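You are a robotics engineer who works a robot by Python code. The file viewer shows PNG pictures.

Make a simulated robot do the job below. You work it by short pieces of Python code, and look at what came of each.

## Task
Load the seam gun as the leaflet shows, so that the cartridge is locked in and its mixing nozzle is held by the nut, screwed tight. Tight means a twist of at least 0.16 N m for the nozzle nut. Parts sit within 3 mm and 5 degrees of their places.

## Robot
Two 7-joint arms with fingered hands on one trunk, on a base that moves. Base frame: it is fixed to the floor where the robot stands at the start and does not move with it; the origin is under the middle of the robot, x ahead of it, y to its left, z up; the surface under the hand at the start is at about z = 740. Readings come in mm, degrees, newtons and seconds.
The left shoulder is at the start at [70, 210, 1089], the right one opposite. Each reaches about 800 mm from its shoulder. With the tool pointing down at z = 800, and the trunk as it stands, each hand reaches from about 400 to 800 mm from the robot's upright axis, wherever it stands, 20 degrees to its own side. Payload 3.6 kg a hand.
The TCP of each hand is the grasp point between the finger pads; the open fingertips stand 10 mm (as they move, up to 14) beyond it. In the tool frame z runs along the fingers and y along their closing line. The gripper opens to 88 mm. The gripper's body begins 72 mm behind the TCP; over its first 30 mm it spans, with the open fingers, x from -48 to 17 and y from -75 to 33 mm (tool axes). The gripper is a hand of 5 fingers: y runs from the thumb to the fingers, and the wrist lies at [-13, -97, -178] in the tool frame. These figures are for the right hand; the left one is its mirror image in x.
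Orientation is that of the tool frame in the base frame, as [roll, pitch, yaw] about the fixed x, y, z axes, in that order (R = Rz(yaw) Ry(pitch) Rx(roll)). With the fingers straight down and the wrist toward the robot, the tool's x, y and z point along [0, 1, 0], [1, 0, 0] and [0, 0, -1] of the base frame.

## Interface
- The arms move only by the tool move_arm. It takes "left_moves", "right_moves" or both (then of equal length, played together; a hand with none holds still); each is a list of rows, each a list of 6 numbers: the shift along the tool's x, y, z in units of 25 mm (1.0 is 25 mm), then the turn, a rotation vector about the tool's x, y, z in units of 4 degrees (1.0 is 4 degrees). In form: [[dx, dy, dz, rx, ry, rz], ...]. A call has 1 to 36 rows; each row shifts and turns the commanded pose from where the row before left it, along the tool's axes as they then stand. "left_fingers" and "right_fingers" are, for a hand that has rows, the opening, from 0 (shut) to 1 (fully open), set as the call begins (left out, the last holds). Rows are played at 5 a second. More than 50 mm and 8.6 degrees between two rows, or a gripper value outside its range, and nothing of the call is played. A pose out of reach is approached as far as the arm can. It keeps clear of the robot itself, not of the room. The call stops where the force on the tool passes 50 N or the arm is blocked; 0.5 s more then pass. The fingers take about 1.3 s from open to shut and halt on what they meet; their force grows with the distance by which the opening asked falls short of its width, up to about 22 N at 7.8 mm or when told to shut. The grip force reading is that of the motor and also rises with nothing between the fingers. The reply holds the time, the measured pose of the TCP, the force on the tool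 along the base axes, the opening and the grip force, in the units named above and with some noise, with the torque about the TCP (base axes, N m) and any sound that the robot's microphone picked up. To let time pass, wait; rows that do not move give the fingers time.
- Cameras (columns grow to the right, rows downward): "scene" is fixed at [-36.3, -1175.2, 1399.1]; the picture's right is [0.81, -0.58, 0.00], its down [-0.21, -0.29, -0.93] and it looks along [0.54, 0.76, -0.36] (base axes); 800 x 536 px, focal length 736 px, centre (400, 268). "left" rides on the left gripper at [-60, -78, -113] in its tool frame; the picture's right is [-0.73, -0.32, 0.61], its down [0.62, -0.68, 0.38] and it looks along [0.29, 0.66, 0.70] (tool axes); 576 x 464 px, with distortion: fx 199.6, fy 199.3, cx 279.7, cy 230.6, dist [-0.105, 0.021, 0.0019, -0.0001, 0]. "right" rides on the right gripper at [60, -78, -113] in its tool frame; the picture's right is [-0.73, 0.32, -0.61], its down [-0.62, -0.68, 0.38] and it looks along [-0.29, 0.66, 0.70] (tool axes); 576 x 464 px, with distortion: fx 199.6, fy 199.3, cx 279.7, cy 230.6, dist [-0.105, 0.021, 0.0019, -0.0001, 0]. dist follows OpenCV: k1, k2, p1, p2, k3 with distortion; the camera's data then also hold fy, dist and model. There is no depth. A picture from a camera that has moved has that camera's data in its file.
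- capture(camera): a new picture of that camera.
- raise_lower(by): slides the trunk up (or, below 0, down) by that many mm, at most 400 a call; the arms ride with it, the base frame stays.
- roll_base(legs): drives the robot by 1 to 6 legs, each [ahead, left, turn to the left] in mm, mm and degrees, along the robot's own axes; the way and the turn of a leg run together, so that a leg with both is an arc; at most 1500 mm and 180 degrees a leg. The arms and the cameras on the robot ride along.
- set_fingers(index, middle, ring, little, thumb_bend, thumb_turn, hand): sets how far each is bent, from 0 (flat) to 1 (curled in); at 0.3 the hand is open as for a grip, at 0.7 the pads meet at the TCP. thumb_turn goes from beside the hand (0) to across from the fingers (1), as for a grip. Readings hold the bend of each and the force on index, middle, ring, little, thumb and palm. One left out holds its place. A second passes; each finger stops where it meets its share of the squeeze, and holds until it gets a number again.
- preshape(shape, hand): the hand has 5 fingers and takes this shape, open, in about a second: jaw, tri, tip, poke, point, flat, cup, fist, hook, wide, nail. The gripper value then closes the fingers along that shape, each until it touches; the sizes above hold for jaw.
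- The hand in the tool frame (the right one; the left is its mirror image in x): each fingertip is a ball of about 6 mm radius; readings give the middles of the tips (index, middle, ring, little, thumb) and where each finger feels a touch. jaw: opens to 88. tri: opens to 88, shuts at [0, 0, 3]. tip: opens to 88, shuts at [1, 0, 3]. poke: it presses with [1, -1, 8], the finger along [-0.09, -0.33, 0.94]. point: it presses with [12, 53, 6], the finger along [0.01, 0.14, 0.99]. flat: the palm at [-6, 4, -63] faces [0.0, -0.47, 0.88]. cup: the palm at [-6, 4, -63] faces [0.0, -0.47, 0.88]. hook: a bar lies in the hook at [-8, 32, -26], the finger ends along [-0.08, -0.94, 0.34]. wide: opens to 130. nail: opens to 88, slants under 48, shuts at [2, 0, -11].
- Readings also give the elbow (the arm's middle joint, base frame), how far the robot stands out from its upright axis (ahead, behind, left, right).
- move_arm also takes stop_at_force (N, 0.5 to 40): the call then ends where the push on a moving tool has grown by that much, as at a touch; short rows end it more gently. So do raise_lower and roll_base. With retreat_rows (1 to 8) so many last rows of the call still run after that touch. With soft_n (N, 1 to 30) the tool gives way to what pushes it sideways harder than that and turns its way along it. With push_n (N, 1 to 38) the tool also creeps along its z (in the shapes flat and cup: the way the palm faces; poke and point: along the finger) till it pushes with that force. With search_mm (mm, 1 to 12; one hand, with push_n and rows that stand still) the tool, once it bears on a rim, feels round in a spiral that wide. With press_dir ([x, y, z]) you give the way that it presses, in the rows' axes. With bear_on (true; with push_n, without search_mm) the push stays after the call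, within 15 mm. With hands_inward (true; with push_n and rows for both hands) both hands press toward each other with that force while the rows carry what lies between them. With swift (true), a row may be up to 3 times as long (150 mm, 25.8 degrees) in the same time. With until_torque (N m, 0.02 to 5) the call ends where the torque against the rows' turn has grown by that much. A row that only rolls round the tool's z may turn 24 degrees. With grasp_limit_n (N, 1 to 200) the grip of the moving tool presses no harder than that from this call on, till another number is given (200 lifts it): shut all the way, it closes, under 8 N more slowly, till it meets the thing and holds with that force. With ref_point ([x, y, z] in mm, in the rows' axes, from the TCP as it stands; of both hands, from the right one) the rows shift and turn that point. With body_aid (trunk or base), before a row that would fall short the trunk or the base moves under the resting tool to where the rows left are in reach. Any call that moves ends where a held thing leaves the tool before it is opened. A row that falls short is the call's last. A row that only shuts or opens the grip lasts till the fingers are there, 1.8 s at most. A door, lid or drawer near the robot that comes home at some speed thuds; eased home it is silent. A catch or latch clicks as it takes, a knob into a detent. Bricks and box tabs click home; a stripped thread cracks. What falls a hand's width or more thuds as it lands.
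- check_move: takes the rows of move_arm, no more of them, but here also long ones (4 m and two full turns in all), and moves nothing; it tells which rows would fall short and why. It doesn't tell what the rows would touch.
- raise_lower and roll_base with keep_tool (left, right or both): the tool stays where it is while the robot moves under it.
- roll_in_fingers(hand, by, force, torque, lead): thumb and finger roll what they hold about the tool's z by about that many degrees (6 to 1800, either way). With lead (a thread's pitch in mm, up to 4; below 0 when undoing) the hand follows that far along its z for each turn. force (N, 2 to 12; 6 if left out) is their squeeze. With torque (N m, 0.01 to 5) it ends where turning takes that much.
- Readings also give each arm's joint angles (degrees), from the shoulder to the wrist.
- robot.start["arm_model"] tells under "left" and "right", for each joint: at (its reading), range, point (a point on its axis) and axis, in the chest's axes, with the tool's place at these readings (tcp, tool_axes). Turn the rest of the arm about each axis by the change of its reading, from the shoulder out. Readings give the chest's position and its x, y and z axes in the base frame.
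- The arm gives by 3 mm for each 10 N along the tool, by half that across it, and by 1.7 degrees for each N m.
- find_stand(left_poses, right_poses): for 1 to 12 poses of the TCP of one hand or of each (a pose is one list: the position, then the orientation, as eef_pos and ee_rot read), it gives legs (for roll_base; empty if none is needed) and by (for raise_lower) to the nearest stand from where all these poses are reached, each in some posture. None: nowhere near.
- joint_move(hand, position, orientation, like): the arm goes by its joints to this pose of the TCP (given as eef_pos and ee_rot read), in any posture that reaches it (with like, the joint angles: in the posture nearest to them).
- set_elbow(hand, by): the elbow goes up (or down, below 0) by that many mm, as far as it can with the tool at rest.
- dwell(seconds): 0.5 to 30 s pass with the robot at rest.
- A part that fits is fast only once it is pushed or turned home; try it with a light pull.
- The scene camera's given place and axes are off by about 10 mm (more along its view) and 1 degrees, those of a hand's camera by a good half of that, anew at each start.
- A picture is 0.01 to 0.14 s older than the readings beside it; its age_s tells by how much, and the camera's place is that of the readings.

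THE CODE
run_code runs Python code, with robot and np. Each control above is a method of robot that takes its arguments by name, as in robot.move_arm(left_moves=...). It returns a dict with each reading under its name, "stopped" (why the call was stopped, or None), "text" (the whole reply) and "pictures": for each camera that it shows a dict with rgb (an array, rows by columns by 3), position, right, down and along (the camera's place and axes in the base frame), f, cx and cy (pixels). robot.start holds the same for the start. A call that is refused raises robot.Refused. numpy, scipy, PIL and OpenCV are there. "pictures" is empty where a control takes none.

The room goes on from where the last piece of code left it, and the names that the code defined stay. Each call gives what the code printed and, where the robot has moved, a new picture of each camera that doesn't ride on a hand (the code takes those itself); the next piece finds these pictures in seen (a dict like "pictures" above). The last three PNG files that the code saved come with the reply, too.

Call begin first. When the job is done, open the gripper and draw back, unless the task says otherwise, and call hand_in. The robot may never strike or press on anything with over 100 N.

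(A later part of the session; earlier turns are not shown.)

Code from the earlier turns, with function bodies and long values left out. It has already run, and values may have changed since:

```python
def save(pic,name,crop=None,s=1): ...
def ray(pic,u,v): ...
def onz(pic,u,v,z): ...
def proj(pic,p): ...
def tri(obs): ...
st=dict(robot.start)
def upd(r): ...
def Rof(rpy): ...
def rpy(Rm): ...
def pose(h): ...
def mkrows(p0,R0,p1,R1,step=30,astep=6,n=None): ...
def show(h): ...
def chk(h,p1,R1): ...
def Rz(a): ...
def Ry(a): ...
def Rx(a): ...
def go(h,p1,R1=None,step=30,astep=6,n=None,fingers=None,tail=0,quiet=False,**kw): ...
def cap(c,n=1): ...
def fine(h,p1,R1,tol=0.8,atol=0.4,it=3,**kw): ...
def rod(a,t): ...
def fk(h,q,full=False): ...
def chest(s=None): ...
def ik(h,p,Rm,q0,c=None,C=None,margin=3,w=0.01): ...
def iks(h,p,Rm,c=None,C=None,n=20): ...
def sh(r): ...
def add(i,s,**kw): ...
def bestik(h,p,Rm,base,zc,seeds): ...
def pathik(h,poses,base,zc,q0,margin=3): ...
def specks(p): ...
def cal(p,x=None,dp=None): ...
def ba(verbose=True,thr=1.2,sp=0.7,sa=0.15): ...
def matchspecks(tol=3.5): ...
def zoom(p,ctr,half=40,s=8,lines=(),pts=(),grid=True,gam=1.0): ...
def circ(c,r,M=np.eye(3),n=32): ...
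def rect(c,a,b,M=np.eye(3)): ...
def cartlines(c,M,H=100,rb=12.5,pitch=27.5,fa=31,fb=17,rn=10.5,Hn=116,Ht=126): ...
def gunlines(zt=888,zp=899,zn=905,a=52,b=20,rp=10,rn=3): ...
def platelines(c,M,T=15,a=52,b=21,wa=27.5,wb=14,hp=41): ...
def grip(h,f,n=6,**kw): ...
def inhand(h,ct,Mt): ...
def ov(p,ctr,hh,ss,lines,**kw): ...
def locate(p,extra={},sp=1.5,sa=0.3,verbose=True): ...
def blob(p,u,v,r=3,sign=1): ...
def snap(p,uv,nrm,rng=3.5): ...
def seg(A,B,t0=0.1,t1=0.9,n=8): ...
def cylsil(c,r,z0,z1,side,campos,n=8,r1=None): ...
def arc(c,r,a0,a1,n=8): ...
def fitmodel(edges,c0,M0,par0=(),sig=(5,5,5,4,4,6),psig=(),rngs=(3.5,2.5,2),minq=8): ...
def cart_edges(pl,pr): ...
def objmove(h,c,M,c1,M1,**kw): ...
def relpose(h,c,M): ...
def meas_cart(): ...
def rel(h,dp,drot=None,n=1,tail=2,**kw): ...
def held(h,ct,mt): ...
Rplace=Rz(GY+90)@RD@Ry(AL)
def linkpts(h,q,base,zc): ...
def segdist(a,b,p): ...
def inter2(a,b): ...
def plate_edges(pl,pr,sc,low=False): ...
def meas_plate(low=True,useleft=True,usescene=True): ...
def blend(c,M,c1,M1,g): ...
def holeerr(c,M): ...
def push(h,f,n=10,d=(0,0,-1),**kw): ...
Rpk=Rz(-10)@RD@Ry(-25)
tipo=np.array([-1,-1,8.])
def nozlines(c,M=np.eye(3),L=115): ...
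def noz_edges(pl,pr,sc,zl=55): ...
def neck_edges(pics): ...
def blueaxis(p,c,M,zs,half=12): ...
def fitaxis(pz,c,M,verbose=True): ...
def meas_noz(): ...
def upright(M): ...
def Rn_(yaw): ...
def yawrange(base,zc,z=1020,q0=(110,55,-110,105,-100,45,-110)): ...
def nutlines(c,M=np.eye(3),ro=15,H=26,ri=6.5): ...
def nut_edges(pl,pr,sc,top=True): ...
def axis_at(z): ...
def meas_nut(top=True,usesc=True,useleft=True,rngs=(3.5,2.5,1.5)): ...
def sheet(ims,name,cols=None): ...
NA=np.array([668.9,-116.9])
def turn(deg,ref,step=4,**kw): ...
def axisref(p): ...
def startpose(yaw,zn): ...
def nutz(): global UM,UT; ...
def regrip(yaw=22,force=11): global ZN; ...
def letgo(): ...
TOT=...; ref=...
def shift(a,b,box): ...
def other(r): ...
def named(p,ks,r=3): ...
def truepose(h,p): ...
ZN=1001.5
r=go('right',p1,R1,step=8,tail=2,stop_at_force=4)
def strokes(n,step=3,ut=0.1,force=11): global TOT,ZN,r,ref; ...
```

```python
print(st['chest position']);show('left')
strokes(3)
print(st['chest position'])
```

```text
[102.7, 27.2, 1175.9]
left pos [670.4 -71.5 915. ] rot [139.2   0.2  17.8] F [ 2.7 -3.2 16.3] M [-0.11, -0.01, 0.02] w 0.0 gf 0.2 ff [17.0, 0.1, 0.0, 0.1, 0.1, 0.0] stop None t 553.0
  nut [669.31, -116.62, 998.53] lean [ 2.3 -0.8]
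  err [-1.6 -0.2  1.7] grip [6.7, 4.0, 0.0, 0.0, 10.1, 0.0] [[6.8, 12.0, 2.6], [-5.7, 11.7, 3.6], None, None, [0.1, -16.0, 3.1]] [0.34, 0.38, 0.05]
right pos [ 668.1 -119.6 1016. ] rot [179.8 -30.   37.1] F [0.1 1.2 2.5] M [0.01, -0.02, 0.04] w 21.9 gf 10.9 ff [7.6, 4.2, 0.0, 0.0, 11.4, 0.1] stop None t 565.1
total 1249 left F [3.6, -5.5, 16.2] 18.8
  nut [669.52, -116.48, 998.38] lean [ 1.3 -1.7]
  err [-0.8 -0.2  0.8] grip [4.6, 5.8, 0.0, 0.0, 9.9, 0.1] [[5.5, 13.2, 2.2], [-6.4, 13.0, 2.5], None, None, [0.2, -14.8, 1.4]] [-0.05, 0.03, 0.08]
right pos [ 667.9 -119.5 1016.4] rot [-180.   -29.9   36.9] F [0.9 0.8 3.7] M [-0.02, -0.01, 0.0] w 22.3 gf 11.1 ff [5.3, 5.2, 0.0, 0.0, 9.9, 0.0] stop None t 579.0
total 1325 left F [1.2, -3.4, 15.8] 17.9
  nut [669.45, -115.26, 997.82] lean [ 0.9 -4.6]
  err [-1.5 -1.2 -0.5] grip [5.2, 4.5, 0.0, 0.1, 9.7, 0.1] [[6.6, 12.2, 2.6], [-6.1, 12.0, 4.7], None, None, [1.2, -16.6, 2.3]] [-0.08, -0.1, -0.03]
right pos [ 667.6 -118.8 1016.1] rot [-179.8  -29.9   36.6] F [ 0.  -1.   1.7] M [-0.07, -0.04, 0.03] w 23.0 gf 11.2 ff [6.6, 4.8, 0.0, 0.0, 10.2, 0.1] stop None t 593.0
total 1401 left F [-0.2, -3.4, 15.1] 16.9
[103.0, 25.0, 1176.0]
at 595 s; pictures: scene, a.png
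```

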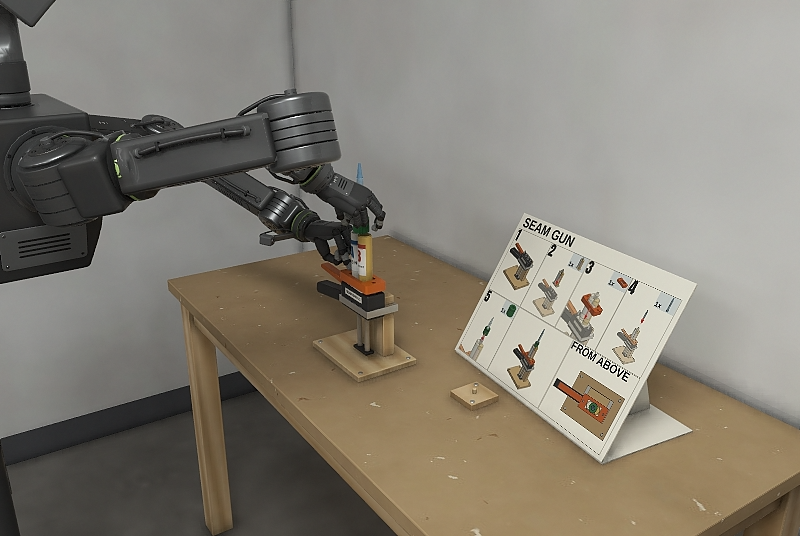

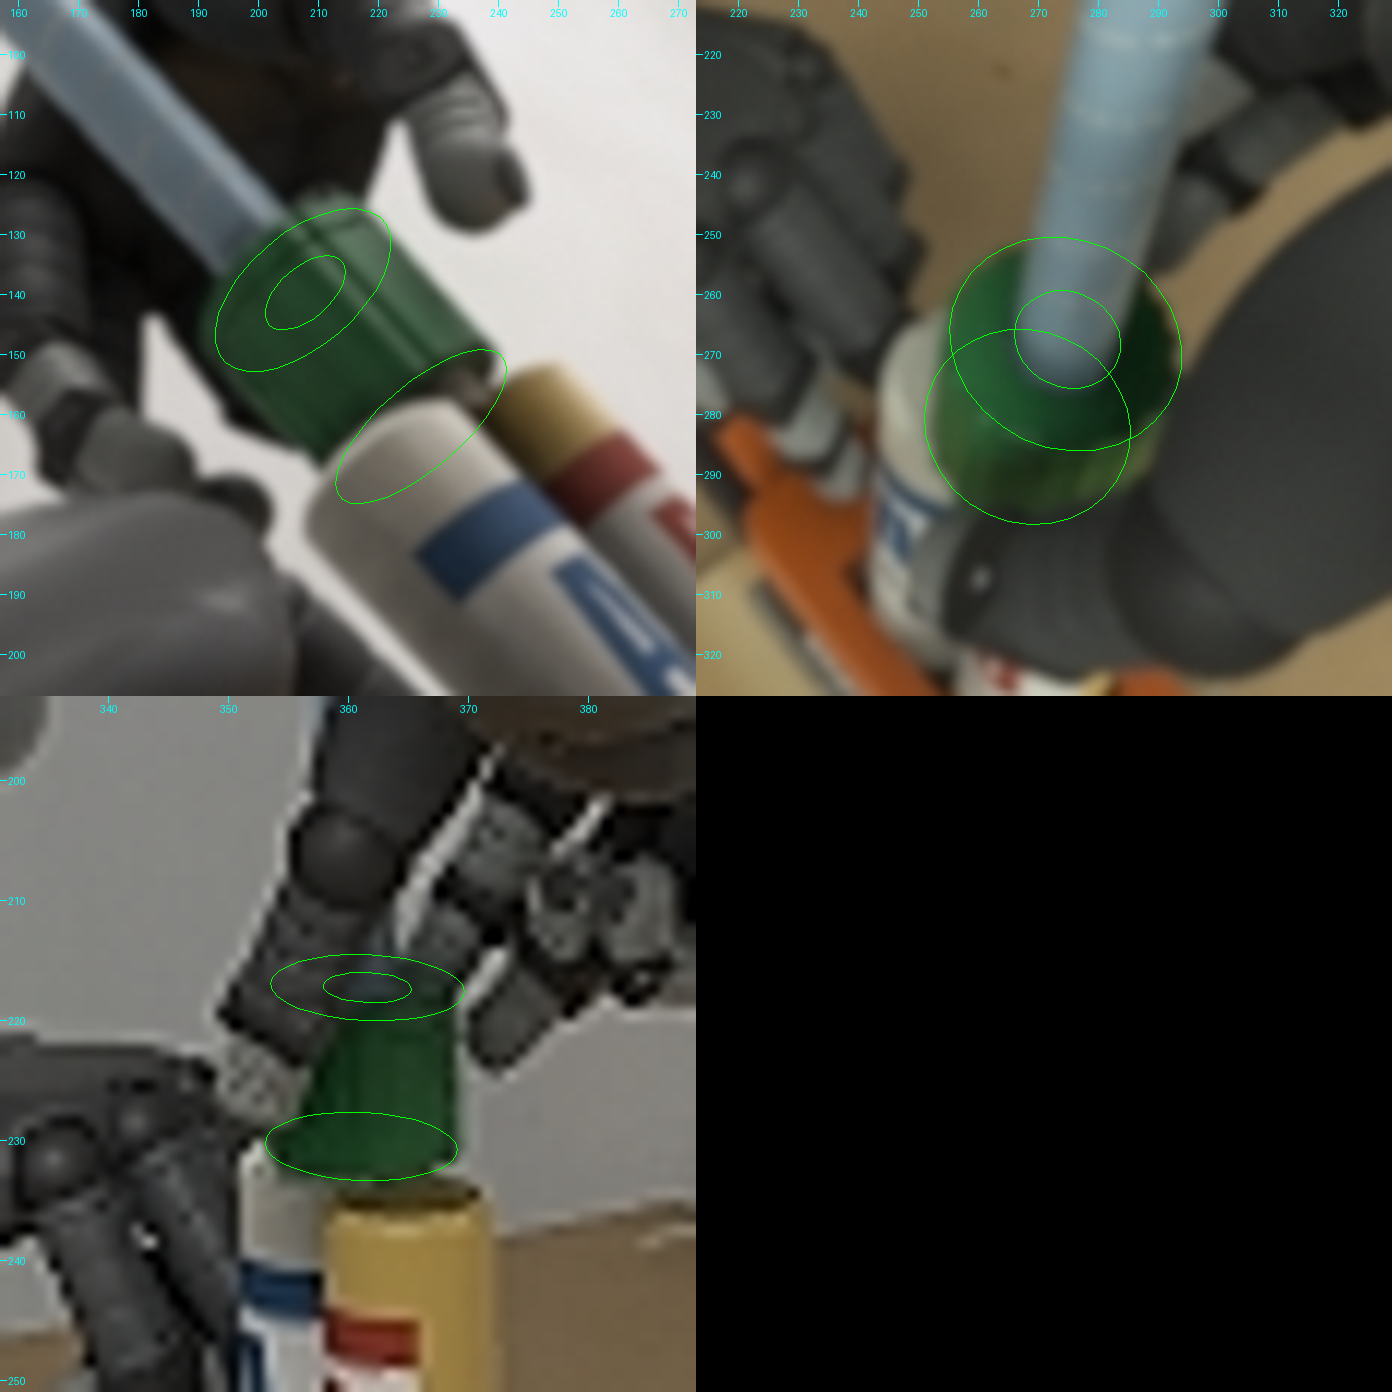

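```python
strokes(3)
print(st['chest position'])
```

```text
nut [669.64, -115.21, 997.22] lean [-0.1 -3.5]
  err [ 2.4 -1.3  0.6] grip [5.1, 4.5, 0.0, 0.0, 10.0, 0.0] [[6.4, 12.8, 2.7], [-5.6, 13.7, 3.9], None, None, [-1.3, -15.0, 1.9]] [0.15, -0.06, 0.16]
right pos [ 667.  -117.  1014.7] rot [-179.9  -30.5   55.1] F [ 0.6 -0.6  1.1] M [-0.02, 0.01, 0.07] w 22.8 gf 11.2 ff [7.3, 4.8, 0.0, 0.0, 10.2, 0.1] stop stopped in row 21 (right hand): the torque grew by the amount asked; the commanded pose is now the measured one t 606.8
   >> ['stopped in row 21 (right hand): the torque grew by the amount asked; the commanded pose is now the measured one']
total 1459 left F [1.2, -3.4, 17.1] 18.3
HALT
[104.0, 26.4, 1172.5]
at 607 s; pictures: scene, a.png
```

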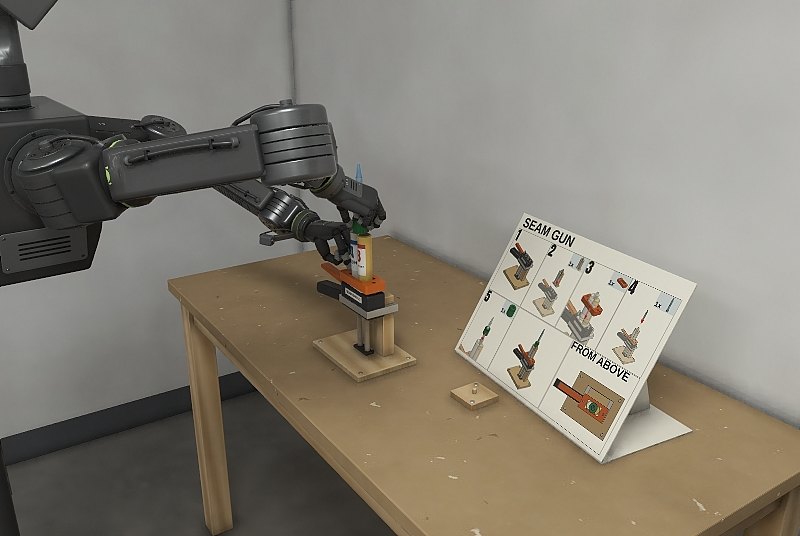

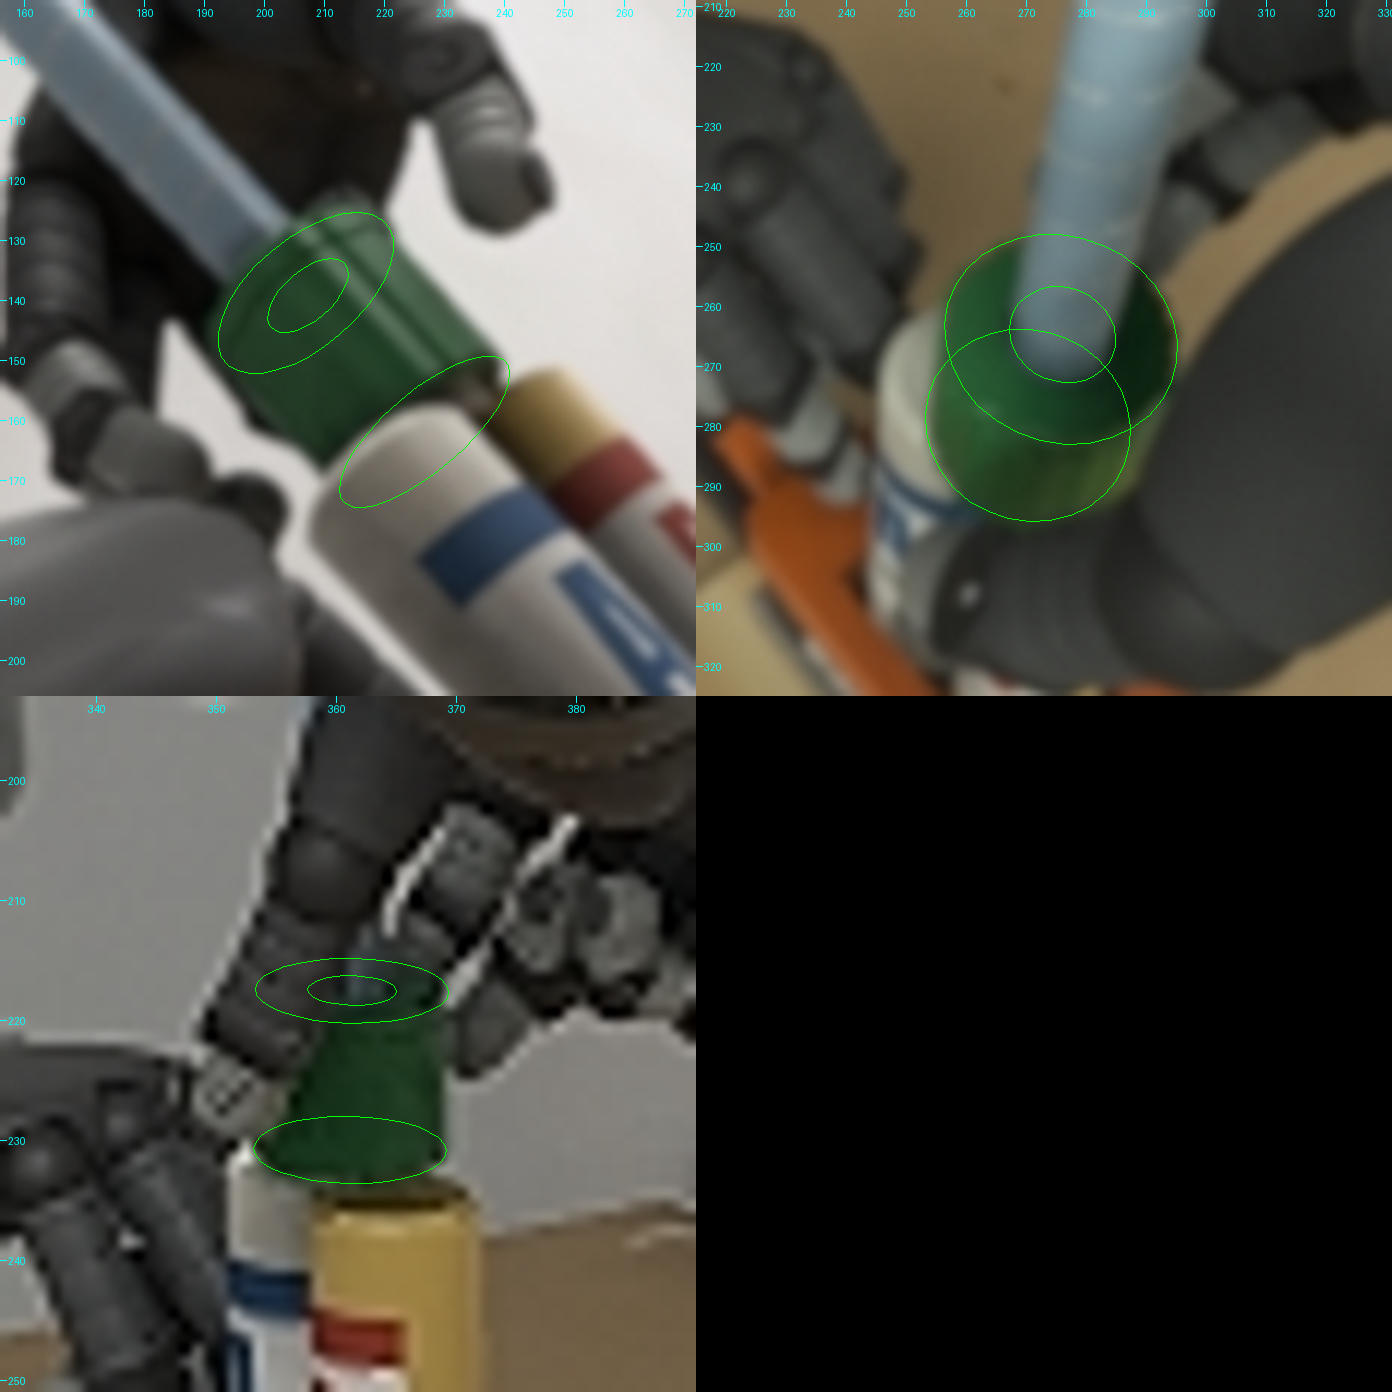

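```python
def meanM(n=8,h='right',pr=True):
    Ms=[];Fs=[]
    for i in range(n):
        r=upd(robot.dwell(seconds=0.5));Ms.append(st[h+'_moment']);Fs.append(st[h+'_mean force'])
        if 'heard' in r['text']: other(r)
    Ms=np.array(Ms);Fs=np.array(Fs)
    if pr: print('  M',Ms.mean(0).round(3).tolist(),'+-',round(Ms[:,2].std()/np.sqrt(n),3),'F',Fs.mean(0),'yaw',st[h+'_ee_rot'][2],'ff',st[h+'_finger forces'])
    return Ms.mean(0),Fs.mean(0)
meanM(8)
letgo()
M0,F0=meanM(10)
show('left')
```

```text
M [-0.024, -0.021, 0.082] +- 0.009 F [ 1.1 -1.9  0.9] yaw 54.9 ff [6.6, 4.3, 0.0, 0.0, 9.6, 0.1]
  M [0.0, 0.003, 0.005] +- 0.007 F [0.1 0.1 0. ] yaw 54.8 ff [0.0, 0.0, 0.1, 0.1, 0.0, 0.0]
left pos [670.7 -71.2 913.9] rot [139.2   0.1  17.8] F [ 0.7 -3.5 17. ] M [-0.12, 0.03, 0.0] w 0.0 gf 0.1 ff [18.3, 0.0, 0.0, 0.1, 0.1, 0.1] stop None t 618.1
at 618 s; pictures: scene
```

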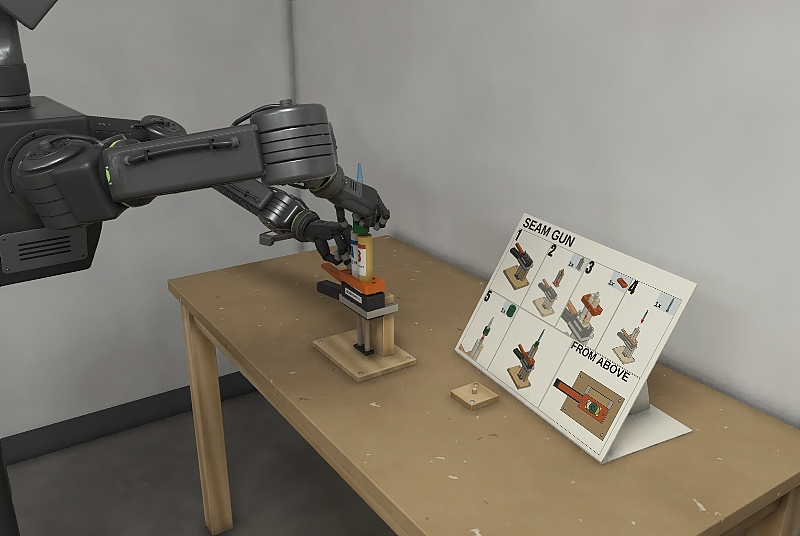

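```python
ZN=997.0
ref=regrip(20,20)
r=upd(robot.move_arm(right_moves=[[0]*6]*3,right_fingers=0.0));show('right')
meanM(4)
def tstep(deg,**kw):
    global TOT
    y0=st['right_ee_rot'][2]
    r=turn(-deg,ref,step=1.5,**kw);TOT+=y0-st['right_ee_rot'][2]
    M,F=meanM(5)
    return r,M,F
for k in range(3):
    r,M,F=tstep(6,until_torque=0.12)
    if 'heard' in r['text'] or M[2]>0.17 or np.linalg.norm(F[:2])>4: break
```

```text
nut [669.5, -115.27, 996.54] lean [ 0.8 -3.9]
  err [0.1 0.6 0.4] grip [8.0, 11.0, 0.1, 0.0, 18.3, 0.1] [[6.9, 13.2, 4.0], [-6.5, 13.1, 5.4], None, None, [0.3, -15.1, 3.1]] [0.16, -0.41, 0.17]
right pos [ 670.4 -118.1 1016. ] rot [179.8 -30.2 109.9] F [ 0.8 -0.6  0.7] M [0.03, -0.06, 0.04] w 20.2 gf 19.8 ff [8.4, 10.6, 0.0, 0.0, 18.3, 0.0] stop None t 624.8
  M [0.017, -0.005, 0.028] +- 0.005 F [ 0.5 -0.6  0.7] yaw 109.9 ff [8.7, 10.7, 0.1, 0.1, 18.4, 0.0]
right pos [ 670.  -118.  1016.3] rot [179.9 -29.9 104.1] F [-0.2 -1.  -0.3] M [0.0, 0.05, 0.1] w 20.0 gf 20.0 ff [8.5, 10.6, 0.0, 0.1, 19.0, 0.1] stop None t 628.3
  M [-0.02, 0.02, 0.138] +- 0.015 F [ 0.6 -1.   0.2] yaw 104.1 ff [9.4, 9.8, 0.0, 0.0, 19.6, 0.0]
right pos [ 668.8 -118.4 1015.6] rot [179.9 -30.1  98.2] F [ 0.3  0.5 -0.3] M [-0.06, 0.0, 0.21] w 19.6 gf 20.1 ff [9.5, 9.8, 0.0, 0.0, 19.8, 0.0] stop None t 632.1
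  M [-0.004, -0.04, 0.184] +- 0.005 F [ 0.5 -0.1  0. ] yaw 98.2 ff [10.3, 10.1, 0.0, 0.0, 20.6, 0.0]
at 635 s; pictures: scene, a.png
```

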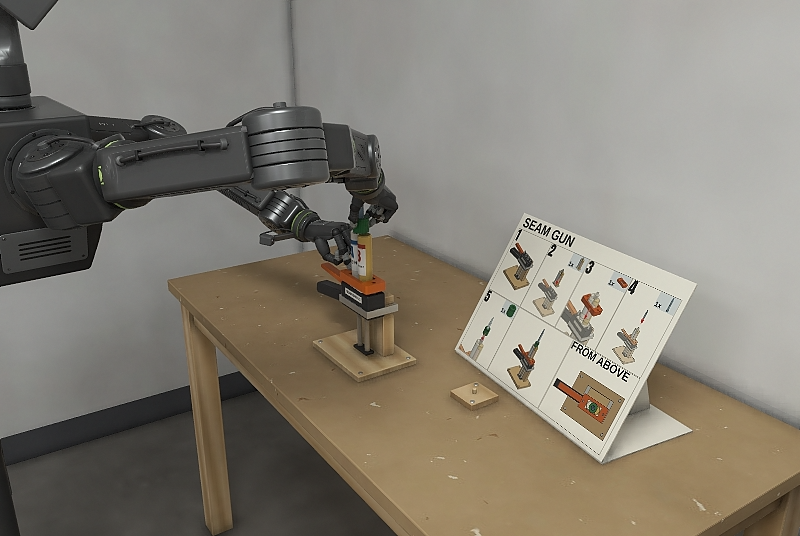

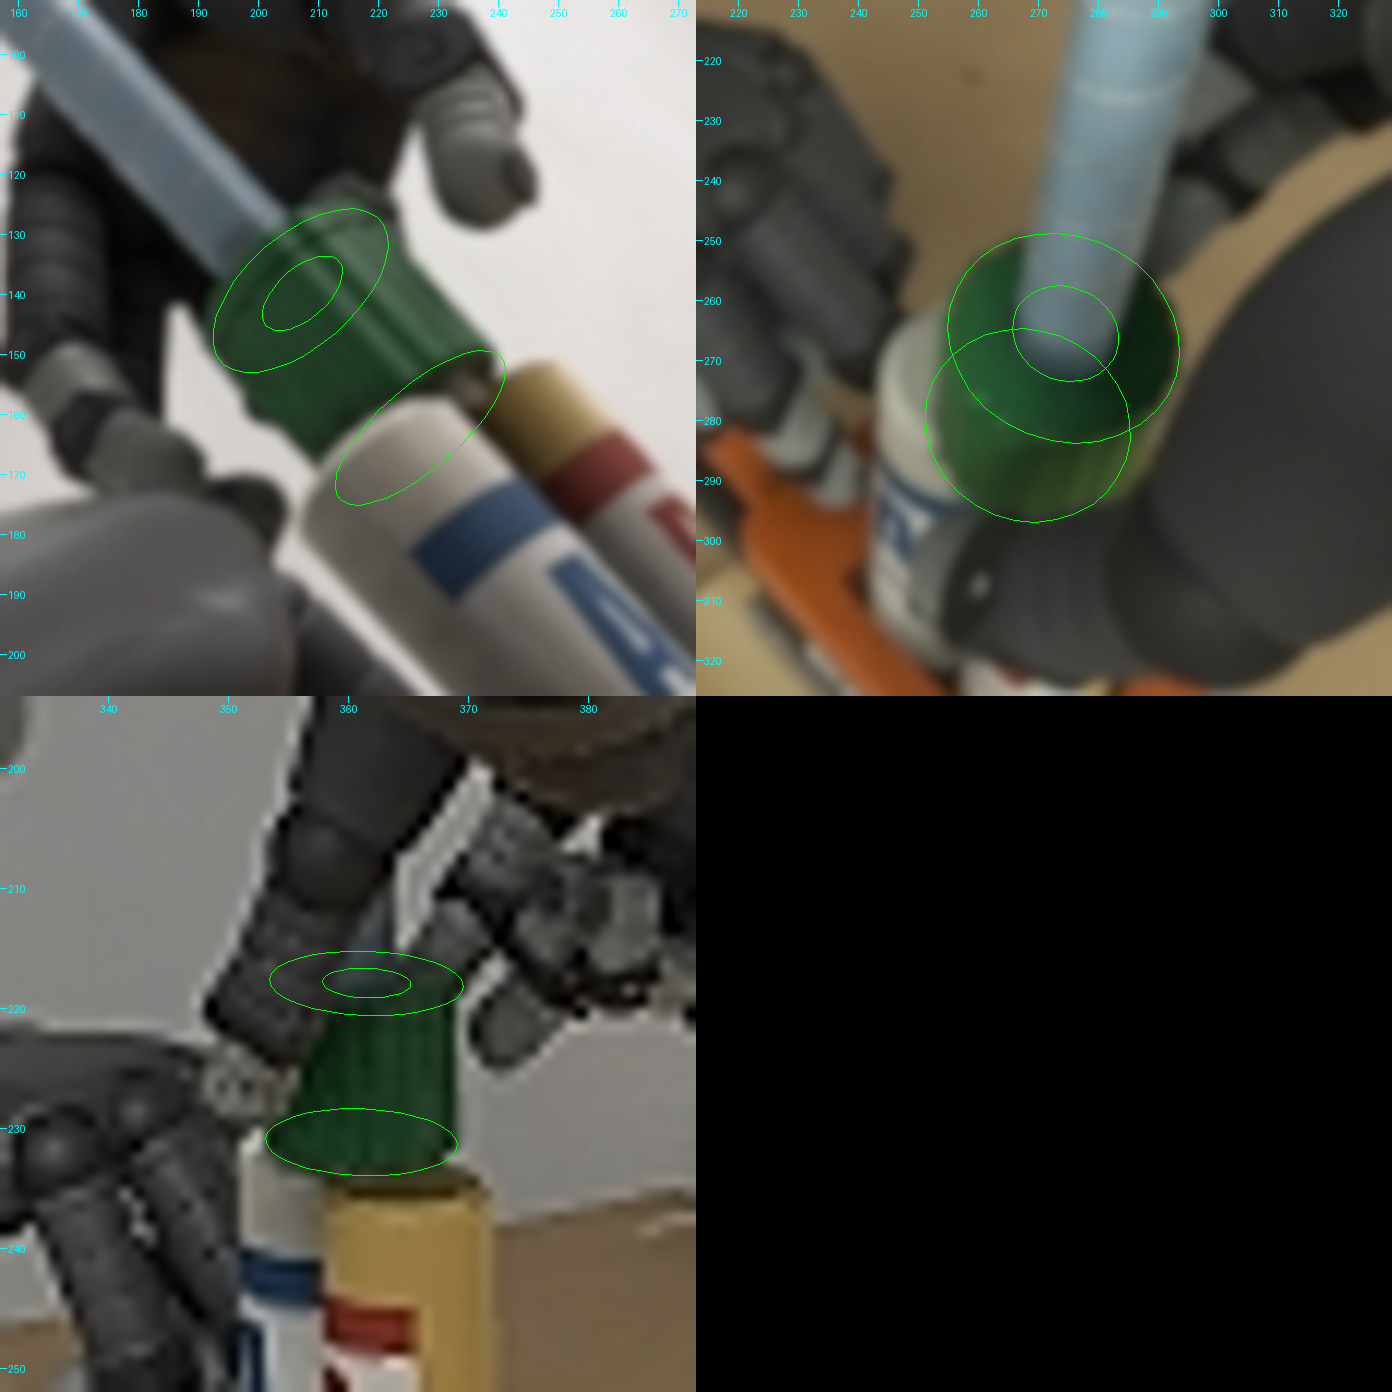

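```python
r,M,F=tstep(6,until_torque=0.1)
meanM(6)
print(st['right_touch'],st['right_fingertips'])
ps=[cap('left',3),cap('right',3)]
sheet([zoom(ps[0],(215,150),70,5),zoom(ps[1],(270,270),70,5)],'a.png')
```

```text
right pos [ 669.  -117.9 1015.6] rot [180.  -29.9  91.9] F [ 1.3  2.7 -1.3] M [-0.04, -0.06, 0.08] w 20.8 gf 19.9 ff [9.4, 9.7, 0.0, 0.0, 16.9, 0.0] stop None t 636.6
  M [-0.024, -0.006, 0.006] +- 0.012 F [ 1.3  3.5 -0.5] yaw 91.9 ff [7.7, 10.3, 0.0, 0.0, 17.5, 0.0]
  M [-0.012, 0.013, -0.057] +- 0.017 F [ 0.7  4.1 -0.2] yaw 91.7 ff [8.1, 11.1, 0.0, 0.1, 18.0, 0.1]
[[6.9, 11.1, 1.5], [-6.4, 13.2, 4.8], None, None, [0.1, -15.1, 2.4]] [[8.5, 14.7, 3.0], [-6.4, 16.9, 3.6], [-21.2, -4.5, -54.6], [-30.7, -4.0, -58.9], [1.3, -19.1, 2.4]]
at 642 s; pictures: scene, a.png
```

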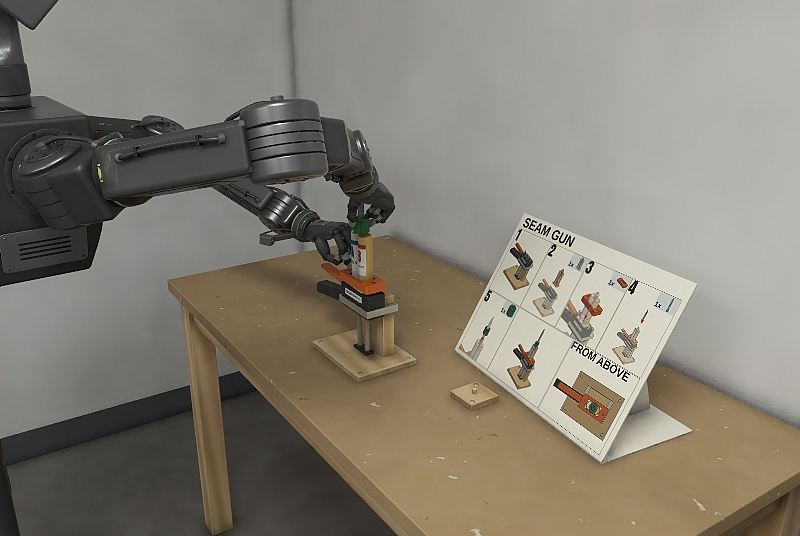

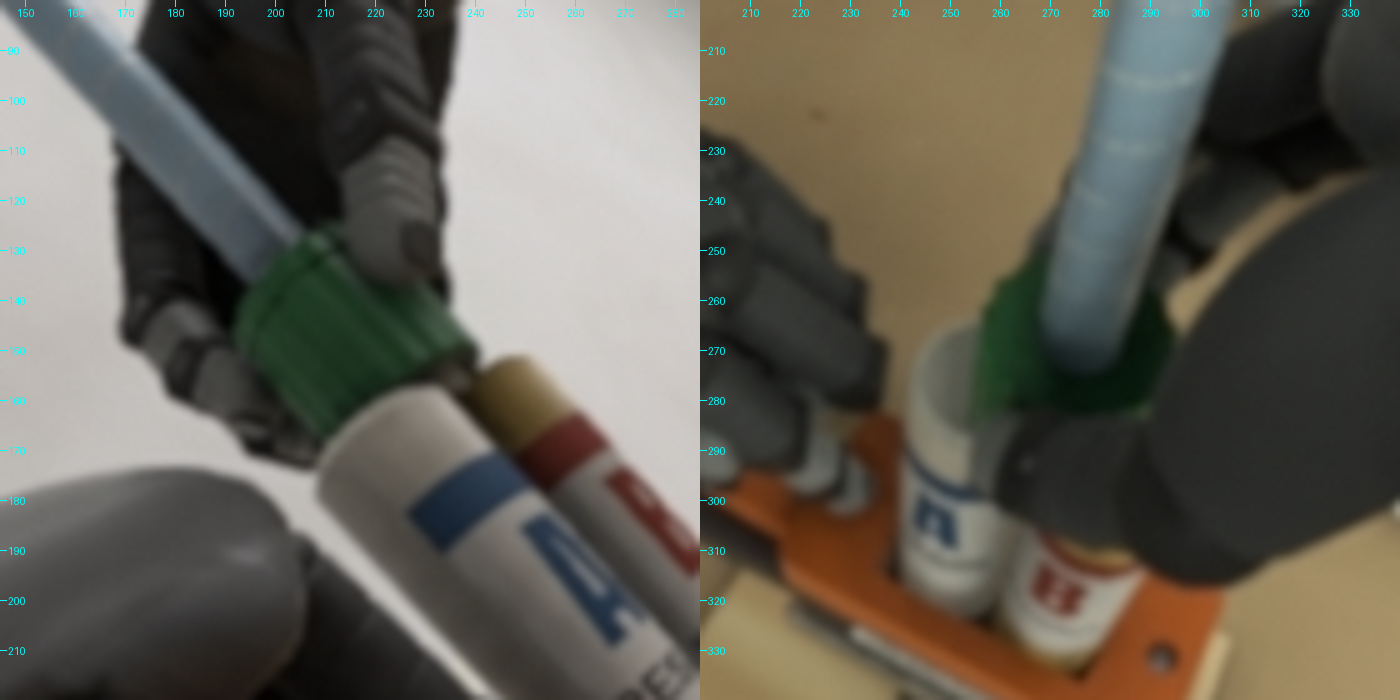

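```python
letgo()
meanM(4)
p1,R1=startpose(20,996.8)
r=go('right',p1,R1,astep=4,tail=2,fingers=0.5);other(r)
pA=cap('left',6);pB=cap('right',6);pC=cap('scene',4)
sheet([zoom(pA,(215,150),40,9),zoom(pB,(272,272),40,9),zoom(pC,(362,240),60,6)],'a.png')
```

```text
M [0.002, -0.012, -0.005] +- 0.009 F [-0.2  0.   0.1] yaw 91.6 ff [0.1, 0.0, 0.0, 0.0, 0.0, 0.0]
right pos [ 671.1 -119.2 1017.2] rot [-179.9  -29.8  109.9] F [ 0.2 -0.4 -0.2] M [0.01, 0.0, 0.02] w 43.3 gf 0.1 ff [0.0, 0.1, 0.0, 0.0, 0.1, 0.0] stop None t 649.2
at 649 s; pictures: scene, a.png
```

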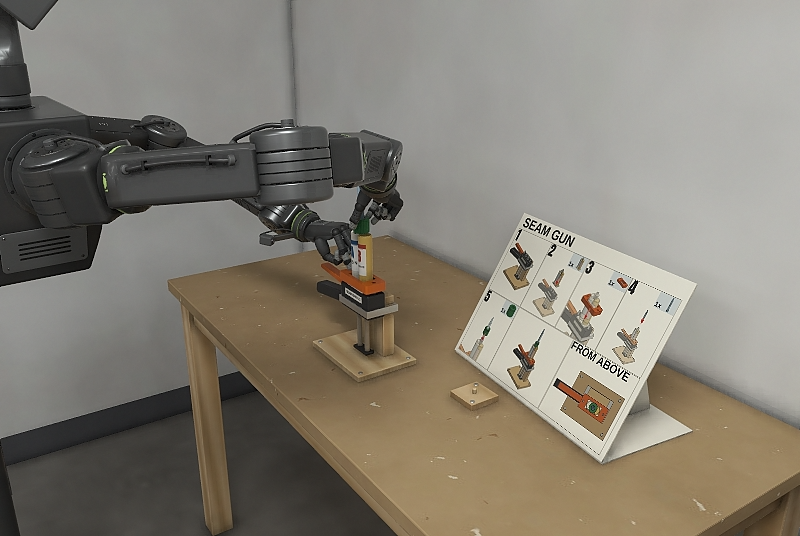

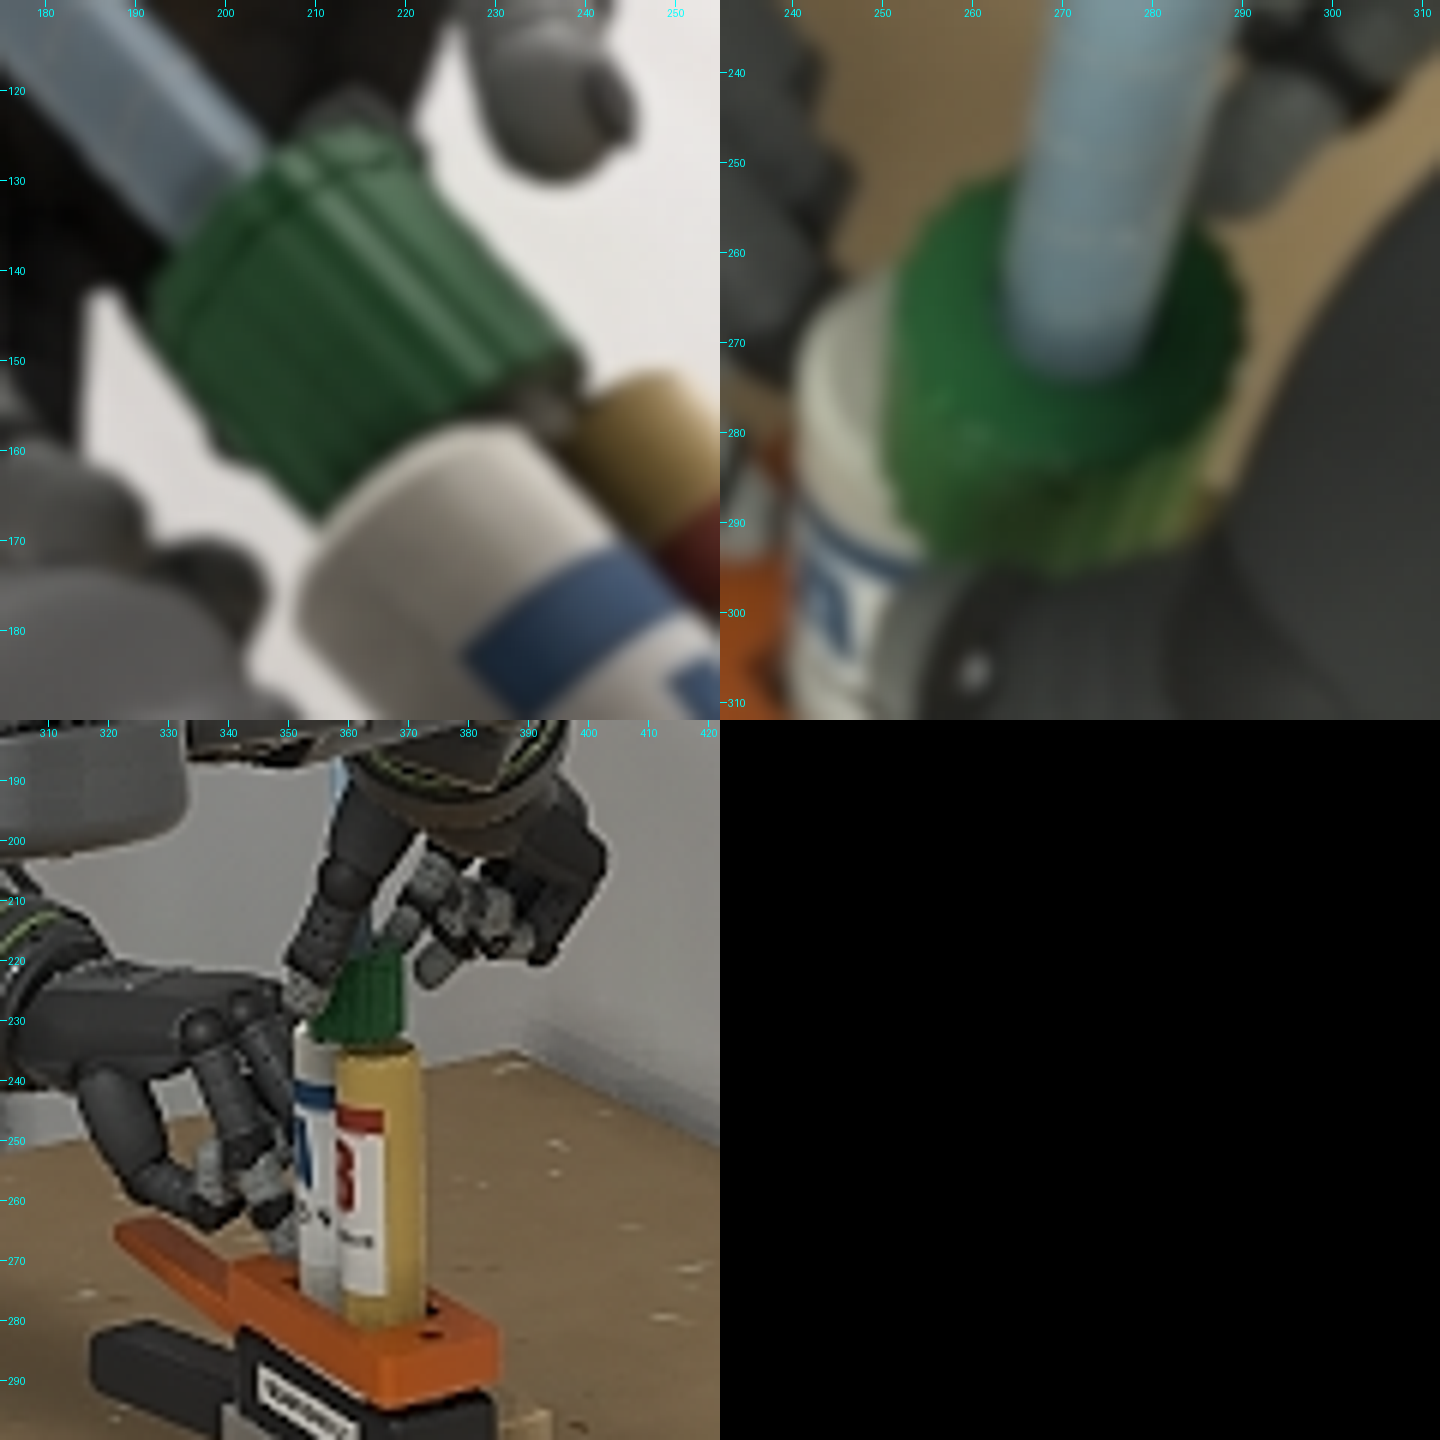

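```python
def startpose(yaw,zn):
    Rm=Rn_(yaw);return np.r_[NA,zn+16.5]-Rz(yaw)@np.array([-1.0,1.3,0]),Rm
ZN=996.8
ref=regrip(20,200)
r=upd(robot.move_arm(right_moves=[[0]*6]*2,right_fingers=0.0));show('right')
meanM(3)
def tstep(deg,n=4,step=1.5,**kw):
    global TOT
    y0=st['right_ee_rot'][2]
    r=turn(-deg,ref,step=step,**kw);TOT+=y0-st['right_ee_rot'][2]
    M,F=meanM(n)
    return r,M,F
prev=0
for k in range(5):
    r,M,F=tstep(4.5 if k<2 else 3)
    if 'heard' in r['text'] or M[2]>0.215 or np.linalg.norm(F[:2])>4 or M[2]<prev-0.04: break
    prev=M[2]
```

```text
nut [669.5, -115.63, 996.86] lean [-0.2 -3.8]
  err [ 0.3  1.7 -1.1] grip [9.8, 9.5, 0.1, 0.0, 19.1, 0.1] [[7.5, 11.3, 2.4], [-6.9, 12.0, 3.6], None, None, [-0.1, -16.3, 1.8]] [0.13, 0.05, -0.05]
right pos [ 670.9 -117.1 1011.8] rot [-180.   -29.7  109.9] F [-0.2  0.6  0.2] M [-0.02, 0.01, -0.03] w 17.3 gf 21.5 ff [10.4, 9.8, 0.0, 0.0, 20.9, 0.0] stop None t 653.3
  M [-0.023, -0.007, 0.01] +- 0.017 F [0.2 0.3 0. ] yaw 109.9 ff [12.0, 10.2, 0.1, 0.0, 21.6, 0.1]
right pos [ 670.2 -116.5 1012.5] rot [179.9 -29.7 105.7] F [-1.   3.   0.6] M [-0.03, 0.01, 0.11] w 17.7 gf 22.1 ff [12.6, 10.2, 0.0, 0.0, 22.1, 0.0] stop None t 656.0
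  M [-0.04, 0.028, 0.125] +- 0.009 F [-1.   2.4  0.1] yaw 105.7 ff [12.6, 10.3, 0.0, 0.1, 21.9, 0.0]
right pos [ 670.1 -118.5 1012.5] rot [-179.9  -29.8  101.2] F [-1.1 -0.6 -0.1] M [-0.08, 0.09, 0.09] w 15.9 gf 22.5 ff [12.7, 11.4, 0.0, 0.1, 23.0, 0.0] stop None t 659.3
  M [0.018, -0.08, 0.218] +- 0.004 F [ 0.4  2.2 -0. ] yaw 101.5 ff [15.2, 11.6, 0.0, 0.0, 21.5, 0.1]
at 661 s; pictures: scene, a.png
```

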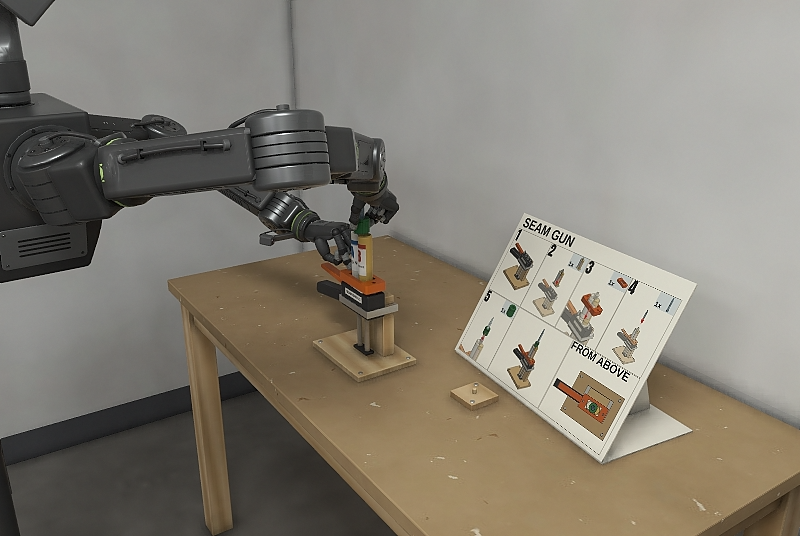

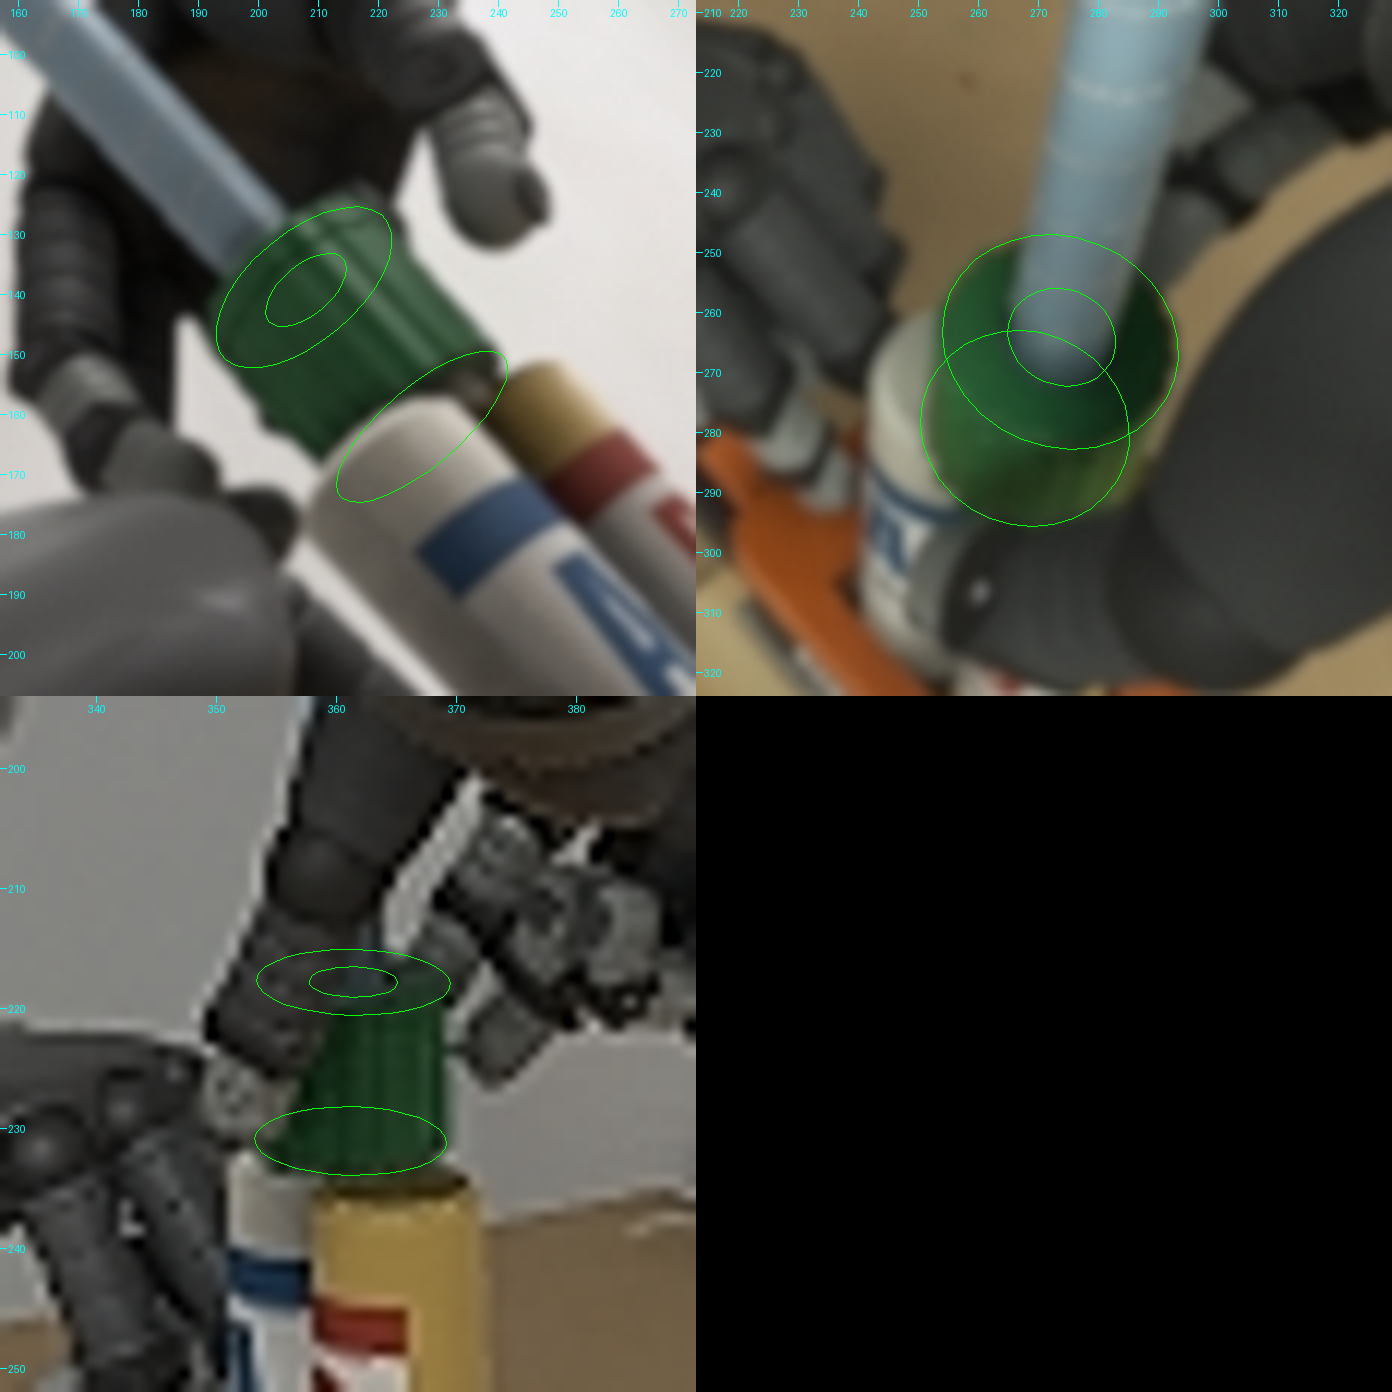

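```python
print(st['right_touch'],st['right_fingertips'])
meanM(4)
r,M,F=tstep(2.4,n=5,step=1.2)
print(st['right_touch'],st['right_fingertips'])
letgo()
meanM(5)
show('left');print(TOT)
```

```text
[[3.9, 12.4, 2.5], [-5.4, 12.3, 3.6], None, None, [-0.5, -15.9, 2.1]] [[4.1, 14.9, 3.3], [-5.5, 15.8, 3.5], [-20.8, -4.0, -55.1], [-30.2, -5.4, -59.8], [-0.2, -19.8, 1.1]]
  M [-0.002, -0.068, 0.178] +- 0.01 F [0.7 2.4 0.1] yaw 101.5 ff [11.0, 12.8, 0.0, 0.0, 21.3, 0.0]
right pos [ 669.  -117.5 1011.7] rot [179.5 -30.   99.3] F [0.6 0.7 1.4] M [-0.02, -0.03, 0.19] w 16.1 gf 22.0 ff [12.2, 11.9, 0.1, 0.0, 21.9, 0.0] stop None t 664.4
  M [-0.042, -0.046, 0.22] +- 0.006 F [1.2 0.  0. ] yaw 99.2 ff [12.5, 11.5, 0.0, 0.1, 21.7, 0.0]
[[8.1, 10.7, 2.9], [-3.9, 12.6, 4.3], None, None, [1.9, -15.9, 3.5]] [[8.7, 13.2, 4.1], [-5.5, 15.8, 3.5], [-20.8, -4.0, -55.1], [-30.2, -5.4, -59.8], [1.9, -19.8, 2.0]]
  M [-0.012, 0.004, -0.01] +- 0.012 F [-0.1  0.   0.1] yaw 98.8 ff [0.1, 0.0, 0.1, 0.0, 0.1, 0.0]
left pos [670.8 -71.9 915.8] rot [139.3   0.1  17.8] F [ 1.4 -2.7 14.8] M [-0.08, 0.02, 0.03] w 0.0 gf 0.1 ff [17.0, 0.0, 0.0, 0.0, 0.0, 0.1] stop None t 671.3
1487.7000000000005
at 671 s; pictures: scene
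```

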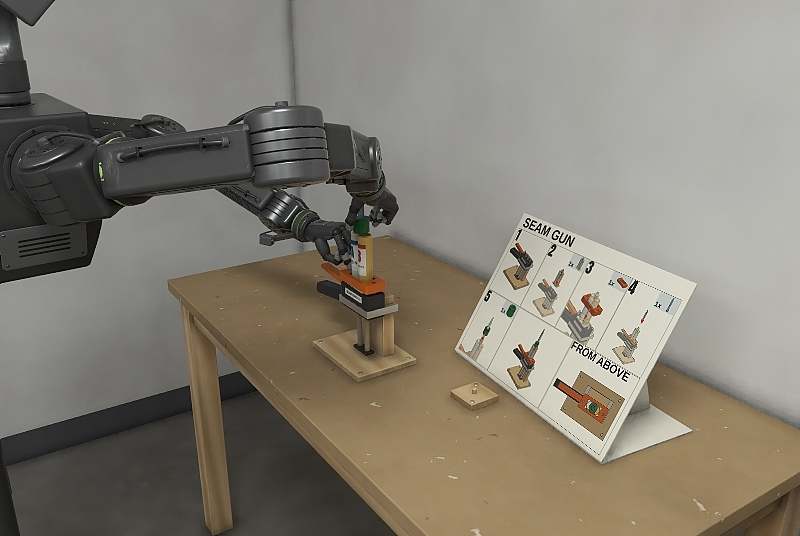

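```python
p1,R1=startpose(0,999.8)
r=go('right',p1,R1,astep=4,tail=1,fingers=0.55);other(r)
r=go('right',p1+np.array([0,-40,2.]),R1,step=10,tail=0,stop_at_force=4);other(r)
r=go('right',p1+np.array([0,-90,10.]),R1,step=20,tail=2);other(r)
print(Rplace, Rpk, tipo)
ps=[cap('left',4),cap('right',4),cap('scene',4)]
sheet([zoom(ps[0],(230,170),130,3),zoom(ps[1],(200,240),130,3),zoom(ps[2],(362,250),95,4)],'a.png')
```

```text
right pos [ 669.4 -117.3 1016.7] rot [-179.7  -29.7   90. ] F [ 0.1 -0.6 -0.4] M [0.0, -0.02, 0.01] w 46.7 gf 0.0 ff [0.0, 0.0, 0.0, 0.0, 0.1, 0.1] stop None t 672.3
right pos [ 669.1 -158.2 1017.2] rot [179.5 -29.8  90.6] F [-0.4  0.5  0.2] M [-0.01, -0.01, 0.03] w 46.7 gf 0.0 ff [0.1, 0.0, 0.1, 0.0, 0.0, 0.0] stop None t 674.4
right pos [ 670.9 -208.4 1028.4] rot [-179.9  -30.2   89.7] F [ 0.1 -0.1 -0.1] M [0.01, 0.01, 0.0] w 46.7 gf 0.0 ff [0.1, 0.1, 0.0, 0.0, 0.0, 0.0] stop None t 675.4
[[ 0.1  1.   0. ]
 [ 0.9 -0.1  0.3]
 [ 0.3  0.  -0.9]] [[ 0.2  1.  -0.1]
 [ 0.9 -0.2 -0.4]
 [-0.4  0.  -0.9]] [-1. -1.  8.]
at 675 s; pictures: scene, a.png
```

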